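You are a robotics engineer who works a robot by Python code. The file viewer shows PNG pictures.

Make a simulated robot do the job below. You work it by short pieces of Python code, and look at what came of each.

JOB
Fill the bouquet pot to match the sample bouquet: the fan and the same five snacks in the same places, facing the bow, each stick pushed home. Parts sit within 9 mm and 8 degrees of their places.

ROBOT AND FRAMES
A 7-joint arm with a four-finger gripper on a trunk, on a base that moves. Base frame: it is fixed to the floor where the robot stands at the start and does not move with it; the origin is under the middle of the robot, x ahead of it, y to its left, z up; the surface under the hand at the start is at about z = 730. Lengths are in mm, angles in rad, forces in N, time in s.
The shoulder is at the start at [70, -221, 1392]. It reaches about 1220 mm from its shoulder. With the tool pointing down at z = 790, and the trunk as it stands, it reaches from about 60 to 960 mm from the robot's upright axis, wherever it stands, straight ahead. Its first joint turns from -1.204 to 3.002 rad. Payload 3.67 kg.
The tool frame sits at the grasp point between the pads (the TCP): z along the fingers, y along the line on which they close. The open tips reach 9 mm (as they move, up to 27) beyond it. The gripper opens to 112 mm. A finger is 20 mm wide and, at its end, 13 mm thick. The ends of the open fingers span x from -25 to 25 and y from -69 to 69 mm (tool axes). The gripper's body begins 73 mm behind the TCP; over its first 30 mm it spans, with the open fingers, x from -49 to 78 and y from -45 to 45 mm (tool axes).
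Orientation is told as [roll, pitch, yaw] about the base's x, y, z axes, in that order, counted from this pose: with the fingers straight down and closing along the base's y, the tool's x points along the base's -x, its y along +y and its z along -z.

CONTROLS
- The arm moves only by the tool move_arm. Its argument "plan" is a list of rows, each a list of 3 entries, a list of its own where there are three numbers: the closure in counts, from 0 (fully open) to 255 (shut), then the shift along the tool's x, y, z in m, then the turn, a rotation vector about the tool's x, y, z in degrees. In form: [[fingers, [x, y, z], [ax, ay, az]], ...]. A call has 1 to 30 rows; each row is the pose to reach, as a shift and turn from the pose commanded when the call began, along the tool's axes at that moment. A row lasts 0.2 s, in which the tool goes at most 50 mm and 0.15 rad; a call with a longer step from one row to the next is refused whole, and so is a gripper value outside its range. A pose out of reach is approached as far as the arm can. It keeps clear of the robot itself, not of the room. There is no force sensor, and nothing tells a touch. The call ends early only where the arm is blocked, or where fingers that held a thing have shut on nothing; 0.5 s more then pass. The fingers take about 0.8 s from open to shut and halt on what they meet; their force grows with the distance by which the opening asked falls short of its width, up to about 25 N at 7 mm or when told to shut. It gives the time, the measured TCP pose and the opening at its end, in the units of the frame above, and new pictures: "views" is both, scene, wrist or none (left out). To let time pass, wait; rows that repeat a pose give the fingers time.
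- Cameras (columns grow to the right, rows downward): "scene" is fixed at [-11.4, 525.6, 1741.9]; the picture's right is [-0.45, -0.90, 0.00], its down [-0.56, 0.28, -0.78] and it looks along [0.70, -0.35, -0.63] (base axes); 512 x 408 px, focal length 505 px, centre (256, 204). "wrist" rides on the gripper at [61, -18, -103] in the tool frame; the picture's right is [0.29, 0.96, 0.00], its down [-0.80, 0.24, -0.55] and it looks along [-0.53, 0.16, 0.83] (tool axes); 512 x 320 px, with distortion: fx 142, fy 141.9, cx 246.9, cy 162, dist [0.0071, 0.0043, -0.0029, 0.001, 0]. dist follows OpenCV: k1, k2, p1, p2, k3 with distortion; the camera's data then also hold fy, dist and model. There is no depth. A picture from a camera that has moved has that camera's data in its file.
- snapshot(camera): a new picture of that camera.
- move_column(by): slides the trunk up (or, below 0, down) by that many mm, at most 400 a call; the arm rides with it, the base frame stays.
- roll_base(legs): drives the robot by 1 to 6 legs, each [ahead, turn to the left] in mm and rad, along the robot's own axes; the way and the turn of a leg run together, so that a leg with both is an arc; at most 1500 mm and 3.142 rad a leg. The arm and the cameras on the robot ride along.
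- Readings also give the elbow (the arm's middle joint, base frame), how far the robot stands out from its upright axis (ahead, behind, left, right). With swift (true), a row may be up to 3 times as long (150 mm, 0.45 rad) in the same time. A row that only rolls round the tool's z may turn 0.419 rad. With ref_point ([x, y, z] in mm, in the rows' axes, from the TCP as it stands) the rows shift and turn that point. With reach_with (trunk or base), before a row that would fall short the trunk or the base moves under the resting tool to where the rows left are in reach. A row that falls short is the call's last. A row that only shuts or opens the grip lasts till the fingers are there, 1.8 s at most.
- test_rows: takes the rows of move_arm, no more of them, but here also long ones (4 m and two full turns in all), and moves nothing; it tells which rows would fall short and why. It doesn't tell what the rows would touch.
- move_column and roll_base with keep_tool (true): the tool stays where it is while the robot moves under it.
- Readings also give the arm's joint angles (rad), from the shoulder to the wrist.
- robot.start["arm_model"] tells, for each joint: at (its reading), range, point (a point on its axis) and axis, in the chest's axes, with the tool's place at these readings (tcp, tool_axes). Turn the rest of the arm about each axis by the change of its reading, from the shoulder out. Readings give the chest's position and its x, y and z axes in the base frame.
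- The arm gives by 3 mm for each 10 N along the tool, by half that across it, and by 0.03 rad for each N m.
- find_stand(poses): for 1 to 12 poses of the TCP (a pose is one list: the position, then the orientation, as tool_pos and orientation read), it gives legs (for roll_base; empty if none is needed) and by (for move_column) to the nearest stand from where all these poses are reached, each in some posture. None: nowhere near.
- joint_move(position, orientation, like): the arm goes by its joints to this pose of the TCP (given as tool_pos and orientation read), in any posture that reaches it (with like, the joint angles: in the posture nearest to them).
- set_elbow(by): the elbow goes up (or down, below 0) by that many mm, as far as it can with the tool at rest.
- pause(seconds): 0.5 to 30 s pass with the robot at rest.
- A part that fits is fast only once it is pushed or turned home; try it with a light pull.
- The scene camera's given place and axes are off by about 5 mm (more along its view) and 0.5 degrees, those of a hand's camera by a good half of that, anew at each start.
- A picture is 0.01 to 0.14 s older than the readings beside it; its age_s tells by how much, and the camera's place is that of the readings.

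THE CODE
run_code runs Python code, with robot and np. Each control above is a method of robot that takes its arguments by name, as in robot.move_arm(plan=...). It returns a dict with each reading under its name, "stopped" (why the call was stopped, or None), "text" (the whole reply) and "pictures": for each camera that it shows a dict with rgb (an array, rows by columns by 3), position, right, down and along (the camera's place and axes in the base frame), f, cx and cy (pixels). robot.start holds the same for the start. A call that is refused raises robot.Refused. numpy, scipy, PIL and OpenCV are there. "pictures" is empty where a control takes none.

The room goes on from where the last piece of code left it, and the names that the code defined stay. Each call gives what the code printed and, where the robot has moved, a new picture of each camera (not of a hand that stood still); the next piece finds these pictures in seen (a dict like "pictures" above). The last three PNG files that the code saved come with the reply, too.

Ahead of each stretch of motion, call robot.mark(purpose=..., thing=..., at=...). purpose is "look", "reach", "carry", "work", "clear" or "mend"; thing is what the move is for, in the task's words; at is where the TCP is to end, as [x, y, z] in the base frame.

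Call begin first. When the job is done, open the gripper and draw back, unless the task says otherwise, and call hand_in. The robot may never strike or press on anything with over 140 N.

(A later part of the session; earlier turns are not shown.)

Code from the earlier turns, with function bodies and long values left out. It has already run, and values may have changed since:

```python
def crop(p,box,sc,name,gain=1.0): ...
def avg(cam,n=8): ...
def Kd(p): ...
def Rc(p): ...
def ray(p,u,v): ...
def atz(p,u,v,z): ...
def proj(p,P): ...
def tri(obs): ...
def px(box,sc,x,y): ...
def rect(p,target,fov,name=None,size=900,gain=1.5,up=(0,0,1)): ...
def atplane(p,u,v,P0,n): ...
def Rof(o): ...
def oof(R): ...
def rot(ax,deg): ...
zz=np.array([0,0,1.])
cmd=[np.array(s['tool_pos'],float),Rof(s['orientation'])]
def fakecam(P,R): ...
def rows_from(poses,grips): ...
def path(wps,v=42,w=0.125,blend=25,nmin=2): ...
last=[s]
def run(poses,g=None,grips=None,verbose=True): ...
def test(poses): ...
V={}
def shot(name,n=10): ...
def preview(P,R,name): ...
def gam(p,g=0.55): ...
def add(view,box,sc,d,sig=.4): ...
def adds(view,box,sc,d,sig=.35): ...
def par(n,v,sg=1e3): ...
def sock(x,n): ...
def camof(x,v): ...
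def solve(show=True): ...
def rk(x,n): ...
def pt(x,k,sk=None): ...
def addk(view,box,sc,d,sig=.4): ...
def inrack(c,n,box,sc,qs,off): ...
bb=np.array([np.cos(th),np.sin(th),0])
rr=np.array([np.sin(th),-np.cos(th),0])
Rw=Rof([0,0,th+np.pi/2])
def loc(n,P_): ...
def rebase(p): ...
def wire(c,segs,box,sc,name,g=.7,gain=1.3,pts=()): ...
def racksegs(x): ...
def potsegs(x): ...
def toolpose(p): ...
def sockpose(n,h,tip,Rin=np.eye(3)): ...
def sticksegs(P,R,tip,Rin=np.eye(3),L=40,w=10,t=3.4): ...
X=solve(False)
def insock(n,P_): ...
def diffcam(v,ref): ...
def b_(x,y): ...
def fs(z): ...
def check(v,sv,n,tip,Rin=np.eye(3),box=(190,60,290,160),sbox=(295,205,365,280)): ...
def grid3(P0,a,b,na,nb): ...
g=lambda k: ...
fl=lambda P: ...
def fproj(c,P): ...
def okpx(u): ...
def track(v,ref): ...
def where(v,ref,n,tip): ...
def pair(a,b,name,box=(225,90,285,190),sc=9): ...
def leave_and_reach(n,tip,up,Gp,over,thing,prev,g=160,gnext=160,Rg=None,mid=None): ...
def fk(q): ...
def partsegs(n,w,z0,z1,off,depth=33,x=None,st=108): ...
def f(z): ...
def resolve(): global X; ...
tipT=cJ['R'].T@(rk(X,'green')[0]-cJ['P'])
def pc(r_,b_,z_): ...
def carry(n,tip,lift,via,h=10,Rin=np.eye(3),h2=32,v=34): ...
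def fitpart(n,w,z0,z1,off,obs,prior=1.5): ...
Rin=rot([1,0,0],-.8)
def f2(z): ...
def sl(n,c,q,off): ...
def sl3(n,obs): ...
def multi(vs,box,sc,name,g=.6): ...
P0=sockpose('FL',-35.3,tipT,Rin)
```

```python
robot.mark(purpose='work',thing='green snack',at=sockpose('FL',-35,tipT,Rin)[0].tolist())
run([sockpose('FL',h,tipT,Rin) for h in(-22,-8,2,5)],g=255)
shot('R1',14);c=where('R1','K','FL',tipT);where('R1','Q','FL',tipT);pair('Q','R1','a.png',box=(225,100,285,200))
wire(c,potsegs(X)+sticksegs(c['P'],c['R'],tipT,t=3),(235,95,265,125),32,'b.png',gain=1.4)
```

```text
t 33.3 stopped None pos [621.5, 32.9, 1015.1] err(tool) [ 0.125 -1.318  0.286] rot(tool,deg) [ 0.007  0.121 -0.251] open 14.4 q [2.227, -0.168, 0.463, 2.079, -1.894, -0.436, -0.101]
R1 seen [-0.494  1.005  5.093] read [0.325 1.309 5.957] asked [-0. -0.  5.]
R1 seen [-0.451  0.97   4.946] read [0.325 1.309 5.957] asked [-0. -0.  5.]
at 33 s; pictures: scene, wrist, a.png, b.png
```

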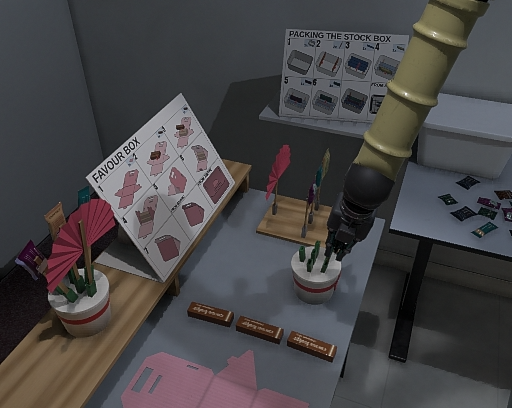

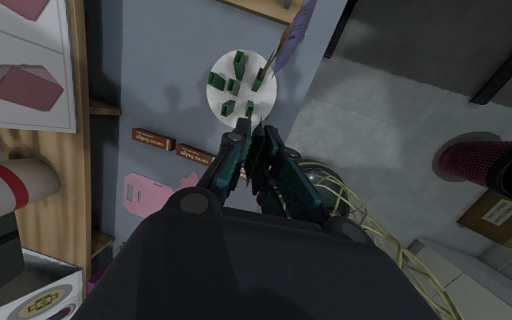

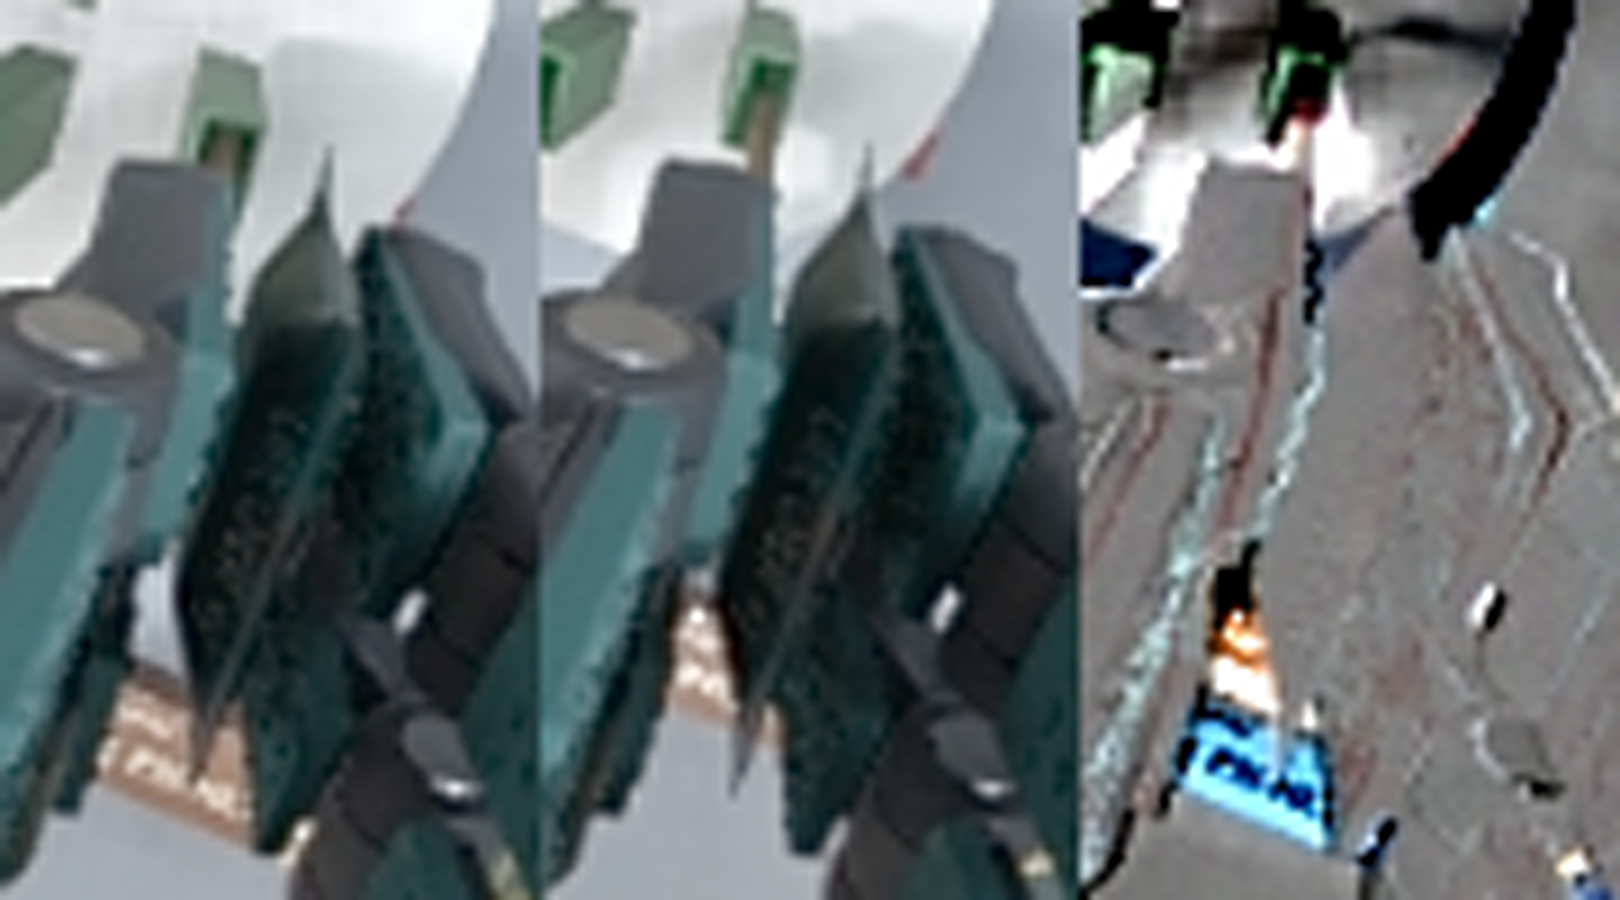

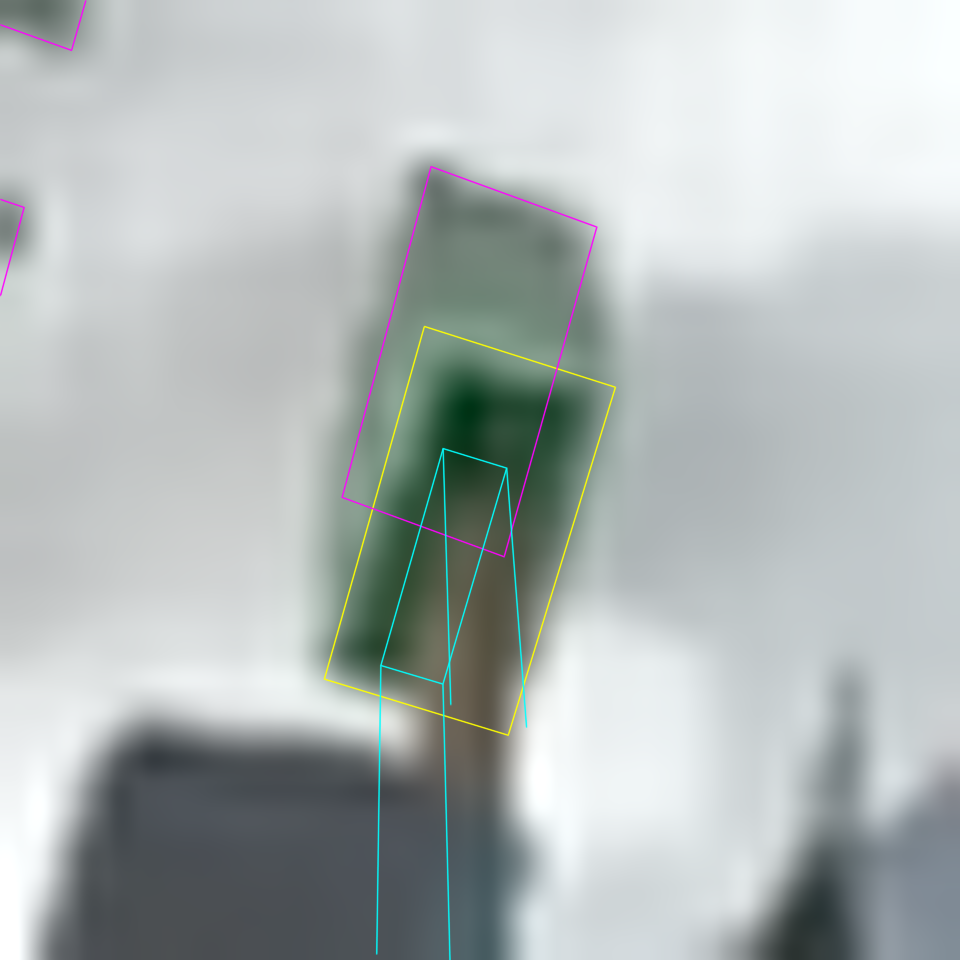

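```python
cmd[0]=camof(X,'R1')['P'].copy()
tipT=np.array([8.9,-4.5,109.0]);Rin=rot([1,0,0],-.9)@rot([0,1,0],.8)
run([sockpose('FL',h,tipT,Rin) for h in (2,-4,-13,-22,-28,-32)])
shot('R2');where('R2','R1','FL',tipT)
run([sockpose('FL',h,tipT,Rin) for h in (-37,-41,-43)])
shot('R3');where('R3','R2','FL',tipT);pair('R1','R3','a.png',box=(225,100,285,200))
```

```text
t 35.0 stopped None pos [632.8, 28.8, 981.4] err(tool) [-0.86   0.323 -0.068] rot(tool,deg) [ 0.108 -0.229  0.107] open 14.1 q [2.152, -0.15, 0.438, 2.032, -1.957, -0.431, -0.08]
R2 seen [ -0.403   0.61  -31.537] read [ -1.229   0.259 -31.755] asked [  0.   0. -32.]
t 35.9 stopped None pos [635.9, 28.6, 977.9] err(tool) [ 0.367 -1.102 -6.772] rot(tool,deg) [ 0.121  0.15  -0.035] open 14.5 q [2.138, -0.15, 0.436, 2.021, -1.969, -0.438, -0.075]
R3 seen [  0.573   1.242 -36.791] read [  0.527   1.031 -36.086] asked [  0.   0. -43.]
at 36 s; pictures: scene, wrist, a.png
```

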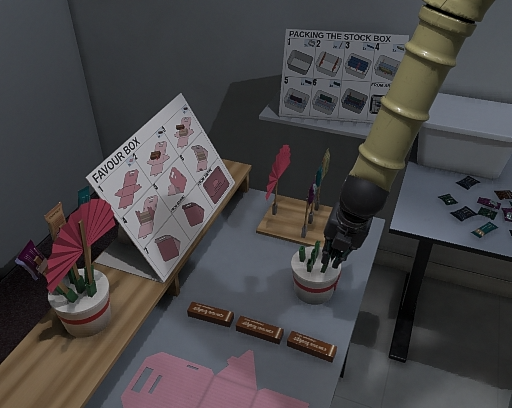

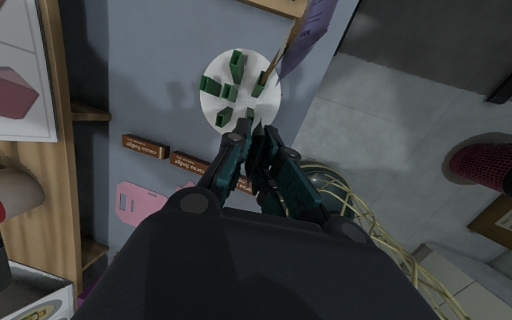

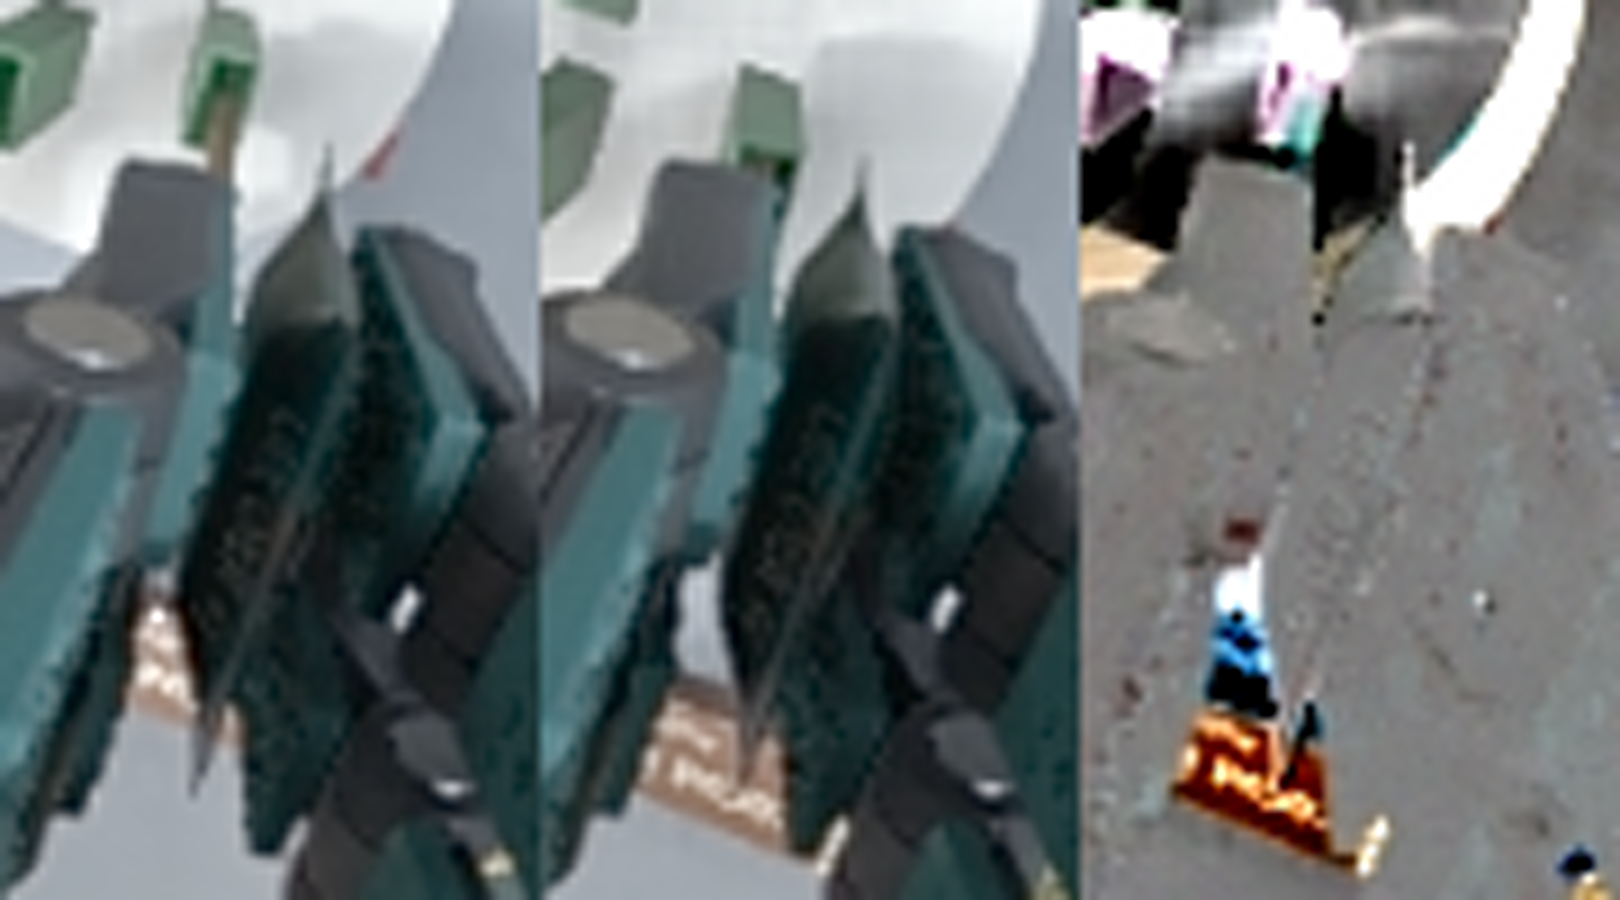

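```python
run([sockpose('FL',h,tipT,Rin) for h in (-38,-35,-35,-35)])
shot('R4');where('R4','R3','FL',tipT);pair('R3','R4','a.png',box=(225,100,285,200));pair('R1','R2','b.png',box=(225,100,285,200))
```

```text
t 36.9 stopped None pos [635.0, 29.4, 977.8] err(tool) [-0.711 -0.892  1.027] rot(tool,deg) [0.094 0.286 0.049] open 14.5 q [2.142, -0.15, 0.44, 2.028, -1.972, -0.443, -0.068]
R4 seen [  0.065   1.108 -35.531] read [ -0.32    1.076 -35.497] asked [ -0.  -0. -35.]
at 37 s; pictures: scene, wrist, a.png, b.png
```

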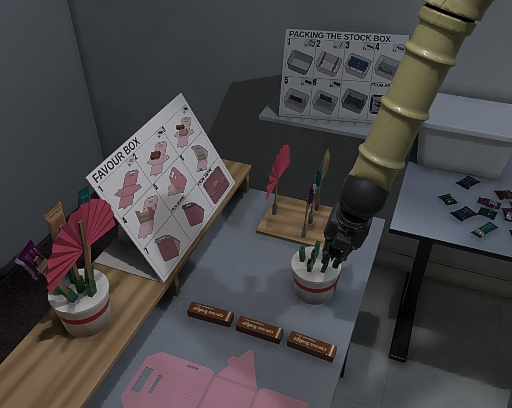

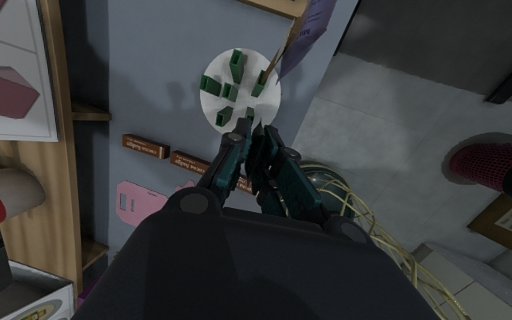

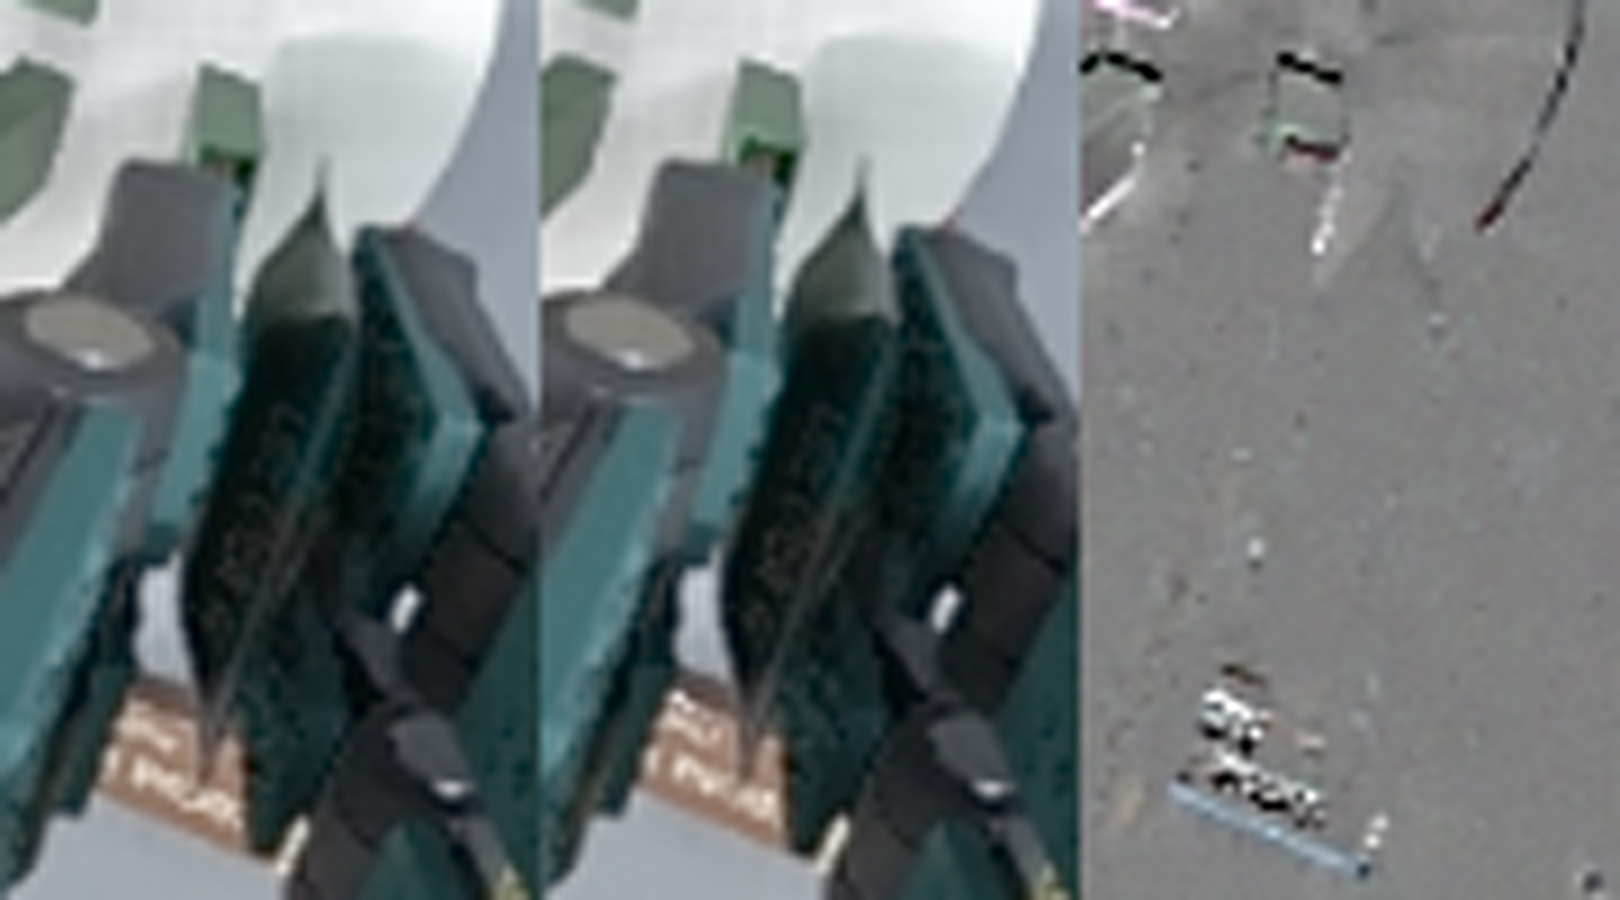

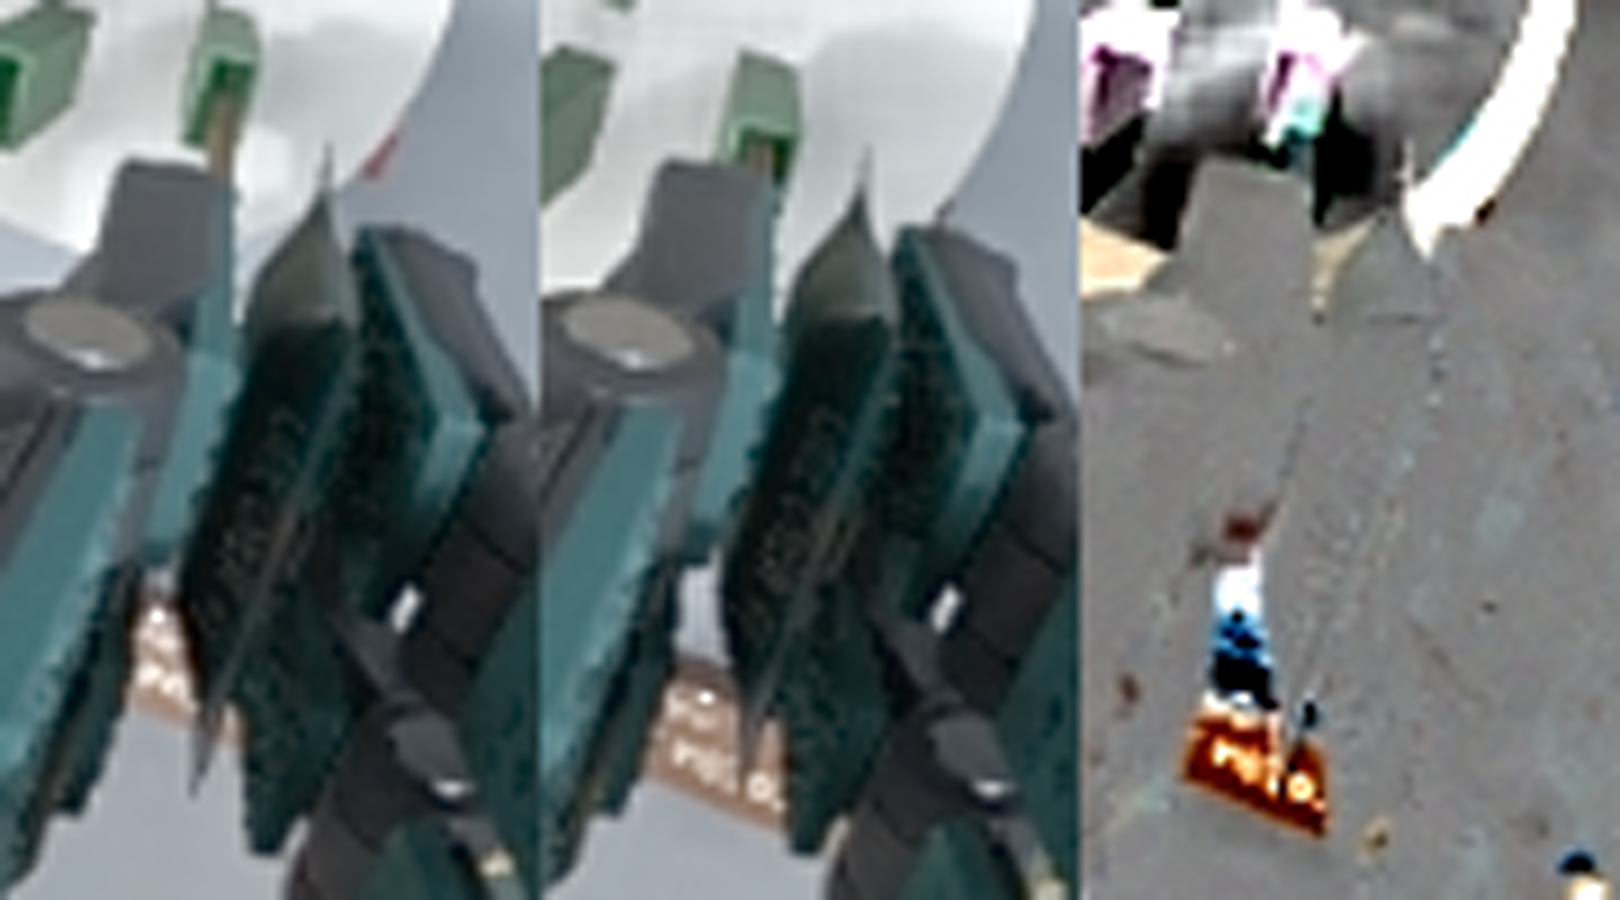

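```python
base,M,top=sock(X,'FL');cmd[0]=cmd[0]+M[:,1]*1.0
run([sockpose('FL',h,tipT,Rin) for h in (-40,-44,-47,-47,-47)])
shot('R5');where('R5','R4','FL',tipT);pair('R4','R5','a.png',box=(225,100,285,200));print(last[0]['text'])
```

```text
t 37.9 stopped None pos [634.7, 28.2, 976.2] err(tool) [-0.578  0.298 -9.521] rot(tool,deg) [ 0.694  0.485 -0.113] open 14.5 q [2.131, -0.143, 0.442, 2.028, -2.004, -0.459, -0.047]
R5 seen [  0.25    0.342 -36.879] read [ -0.232   0.135 -36.67 ] asked [  0.  -0. -47.]
time_s: 37.9
tool_pos: [634.7, 28.2, 976.2]
orientation: [-0.231, 0.239, 2.311]
opening: 14.5
joint angles: [2.131, -0.143, 0.442, 2.028, -2.004, -0.459, -0.047]
elbow: [521.7, -131.7, 1638.5]
joints allow a turn about the tool's z of: [4.363, -0.698]
trunk travel left (down, up): [-840.0, 0.0]
robot x, y, heading: [-1.1, 2.3, 0.005]
stands out: [672.0, 280.0, 300.0, 300.0]
chest position: [-3.0, -0.8, 1390.9]
chest axes: [[1.0, 0.0001, 0.0018], [-0.0001, 1.0, 0.0002], [-0.0018, -0.0002, 1.0]]
at 38 s; pictures: scene, wrist, a.png
```

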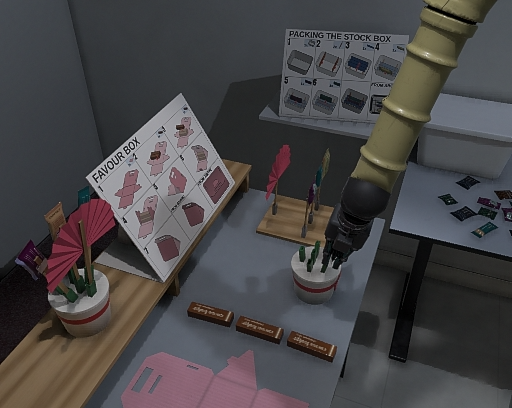

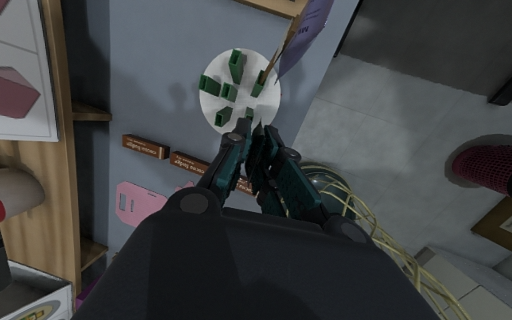

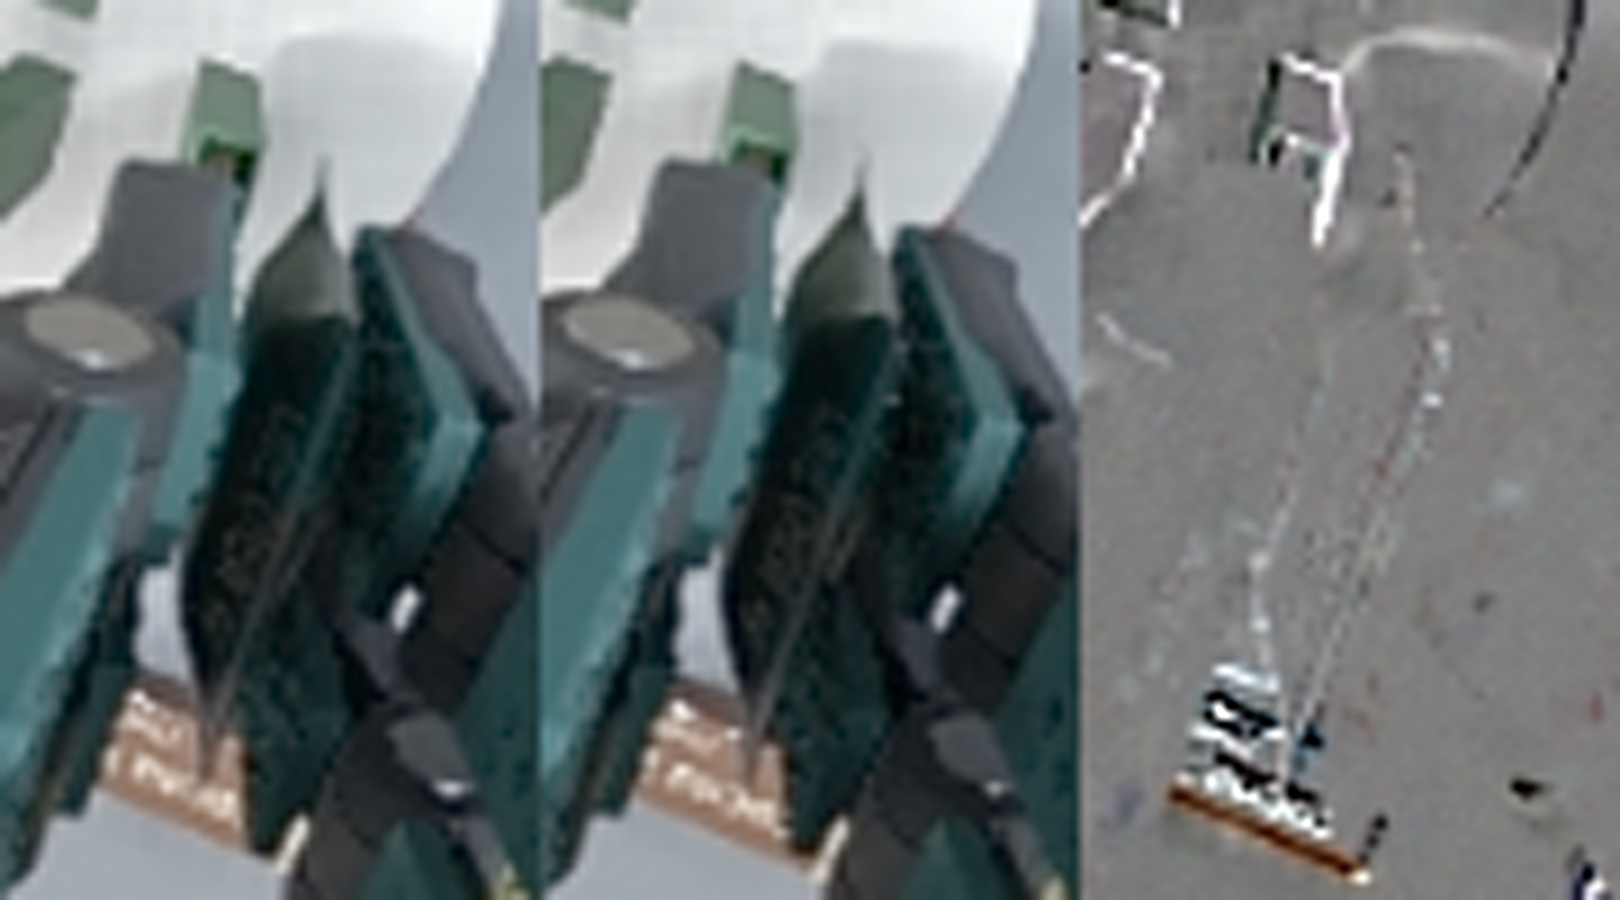

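```python
run([sockpose('FL',h,tipT,Rin) for h in (-40,-35,-35,-35)])
shot('R6');where('R6','R5','FL',tipT);pair('R5','R6','a.png',box=(225,100,285,200));print(last[0]['chest position'],last[0]['chest axes'])
```

```text
t 38.8 stopped None pos [634.3, 27.4, 978.6] err(tool) [0.45  0.81  0.085] rot(tool,deg) [ 0.261 -0.21  -0.069] open 14.5 q [2.142, -0.143, 0.44, 2.032, -1.983, -0.44, -0.065]
R6 seen [  0.521   0.234 -35.239] read [ -0.225  -0.088 -34.81 ] asked [ -0.  -0. -35.]
[-0.1, 0.7, 1390.8] [[1.0, 0.0, -0.0002], [0.0, 1.0, 0.0002], [0.0002, -0.0002, 1.0]]
at 39 s; pictures: scene, wrist, a.png
```

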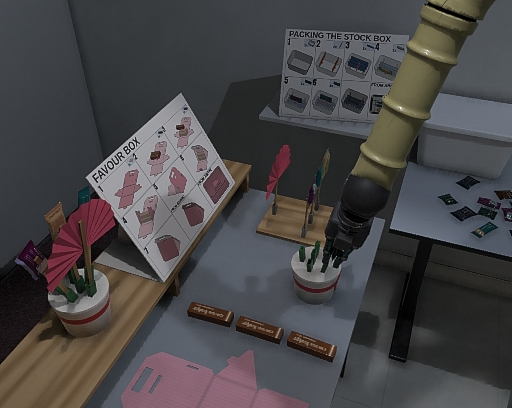

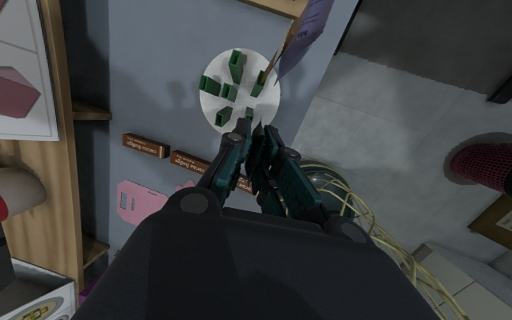

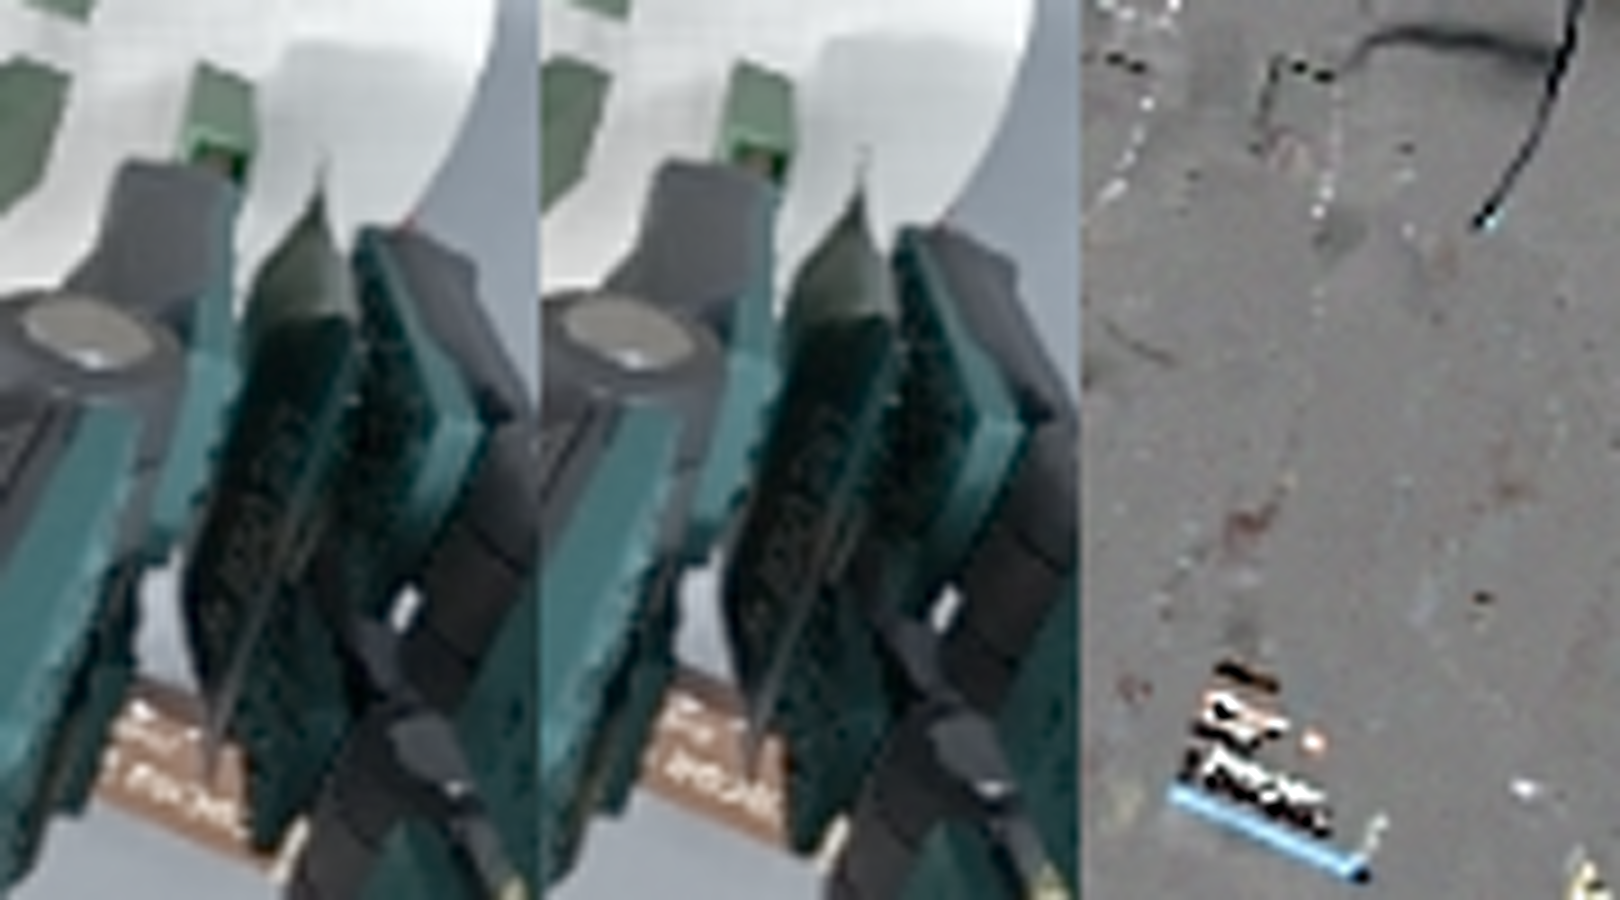

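```python
run([sockpose('FL',h,tipT,Rin) for h in (-26,-12,-2,-2,-12,-24,-33,-39,-42,-42,-42)])
shot('R7');where('R7','R5','FL',tipT)
P0=sockpose('FL',-38,tipT,Rin)
robot.mark(purpose='clear',thing='green snack',at=P0[0].tolist())
run([P0,P0],grips=[255,160])
shot('rel_FL2');c=where('rel_FL2','R7','FL',tipT);multi(['R7','rel_FL2','rel_FL'],(240,105,280,200),11,'a.png')
wire(c,potsegs(X)[::2]+partsegs('FL',45,76.7,127.5,-7.3,depth=35)+partsegs('FR',40,69.5,132,-8.5,depth=35),(215,0,335,200),6,'b.png')
```

```text
t 41.1 stopped None pos [634.4, 27.7, 976.8] err(tool) [-0.209  0.803 -5.177] rot(tool,deg) [0.266 0.174 0.073] open 14.5 q [2.138, -0.148, 0.438, 2.028, -1.986, -0.445, -0.058]
R7 seen [  0.71   -0.262 -36.078] read [ -0.357  -0.769 -36.214] asked [ -0.  -0. -42.]
t 41.8 stopped None pos [634.5, 27.4, 976.8] err(tool) [ 0.129  1.006 -1.141] rot(tool,deg) [-0.038 -0.142 -0.027] open 41.9 q [2.143, -0.155, 0.433, 2.025, -1.962, -0.431, -0.077]
rel_FL2 seen [  0.342  -1.27  -36.673] read [ -1.023  -1.611 -36.908] asked [  0.   0. -38.]
at 42 s; pictures: scene, wrist, a.png, b.png
```

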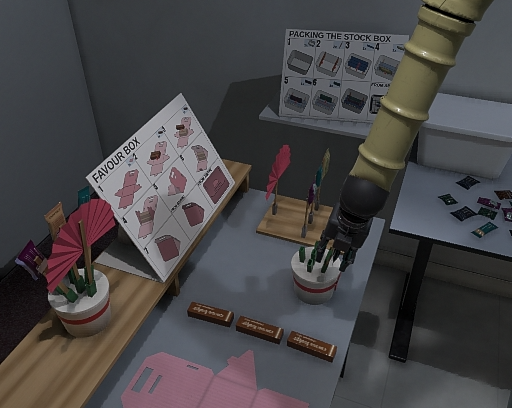

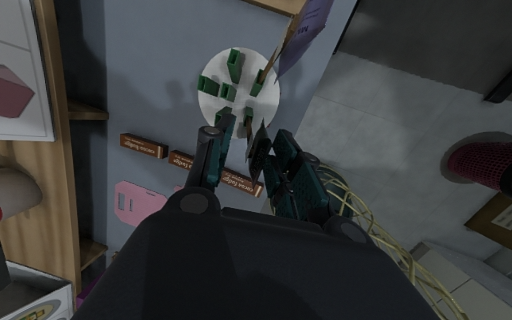

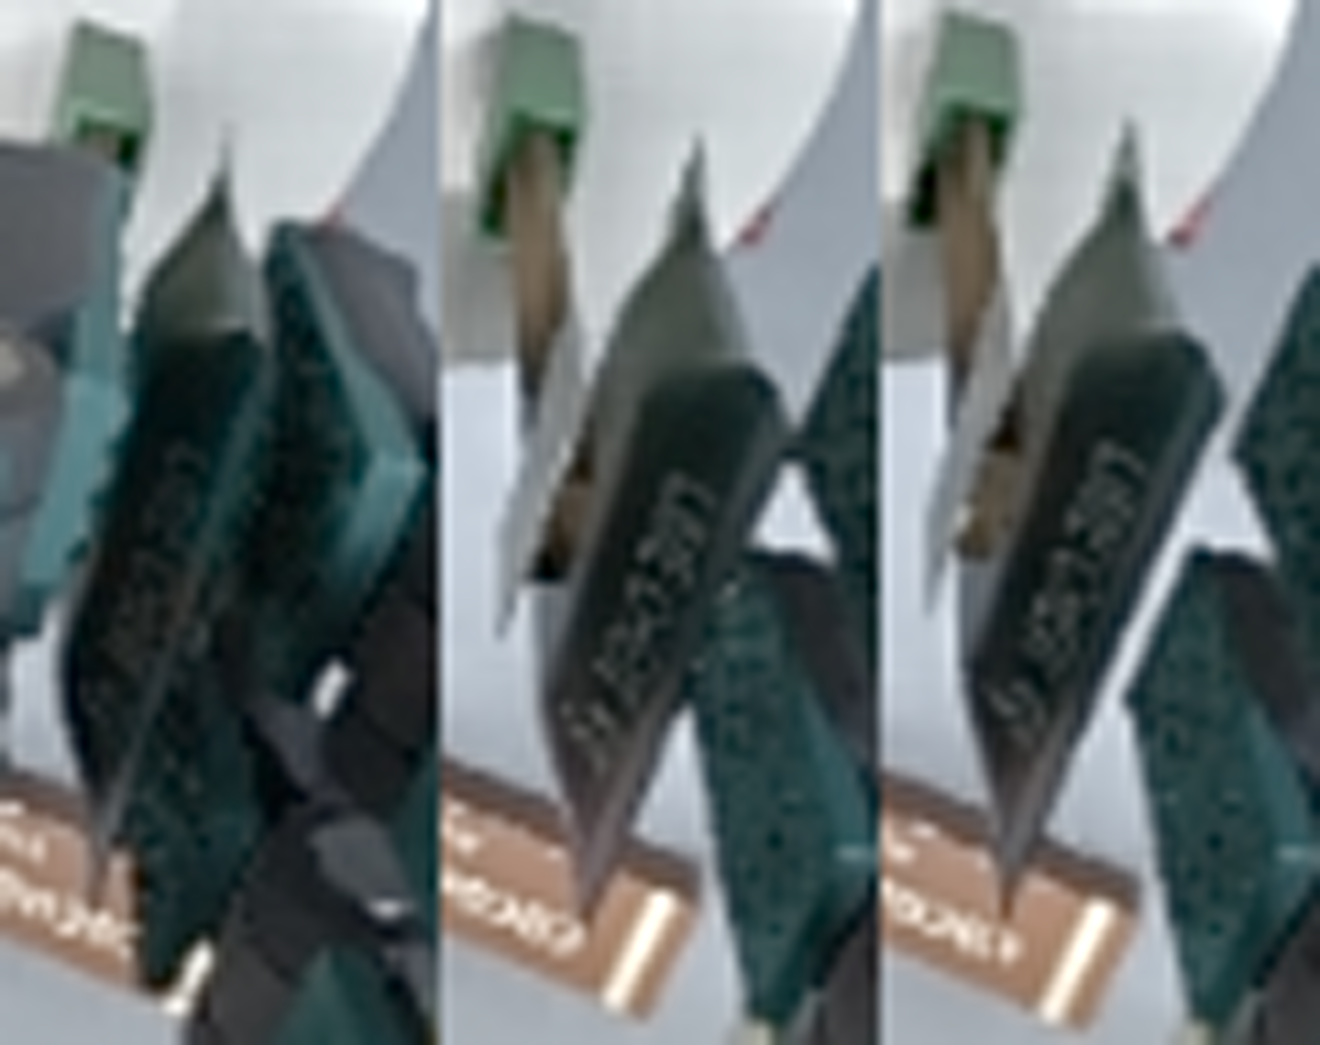

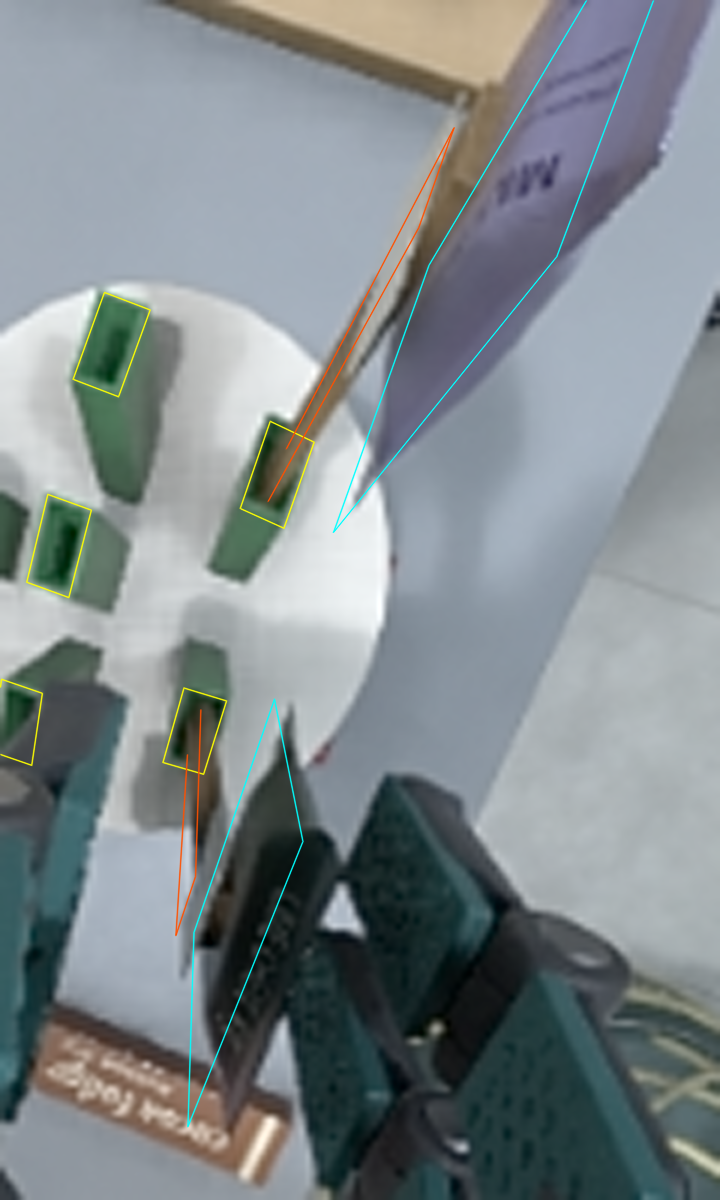

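```python
Gt=rk(X,'teal')[0]-rr*12.5-bb*6.5+zz*166
robot.mark(purpose='reach',thing='teal snack',at=Gt.tolist())
run(path([sockpose('FL',40,tipT,Rin),(pc(45,-10,1065),rot(bb,-8)@Rw)],v=34,blend=20))
shot('T1',14);V['ST1']=avg('scene',16);c=camof(X,'T1')
crop(gam(c,.7),(195,60,325,200),8,'a.png',1.3)
wire(c,potsegs(X)[::2]+partsegs('FL',45,76.7,127.5,-7.3,depth=35)+partsegs('FR',40,69.5,132,-8.5,depth=35),(195,60,325,200),8,'b.png')
wire(camof(X,'ST1'),potsegs(X)[::2]+partsegs('FL',45,76.7,127.5,-7.3,depth=35)+partsegs('FR',40,69.5,132,-8.5,depth=35),(290,200,370,290),12,'c.png')
```

```text
t 43.9 stopped None pos [721.9, -13.6, 1064.4] err(tool) [-0.489  2.915  0.537] rot(tool,deg) [-0.239 -0.092 -0.337] open 41.6 q [2.145, 0.087, 0.56, 1.794, -1.11, -0.719, -1.103]
at 44 s; pictures: scene, wrist, a.png, b.png, c.png
```

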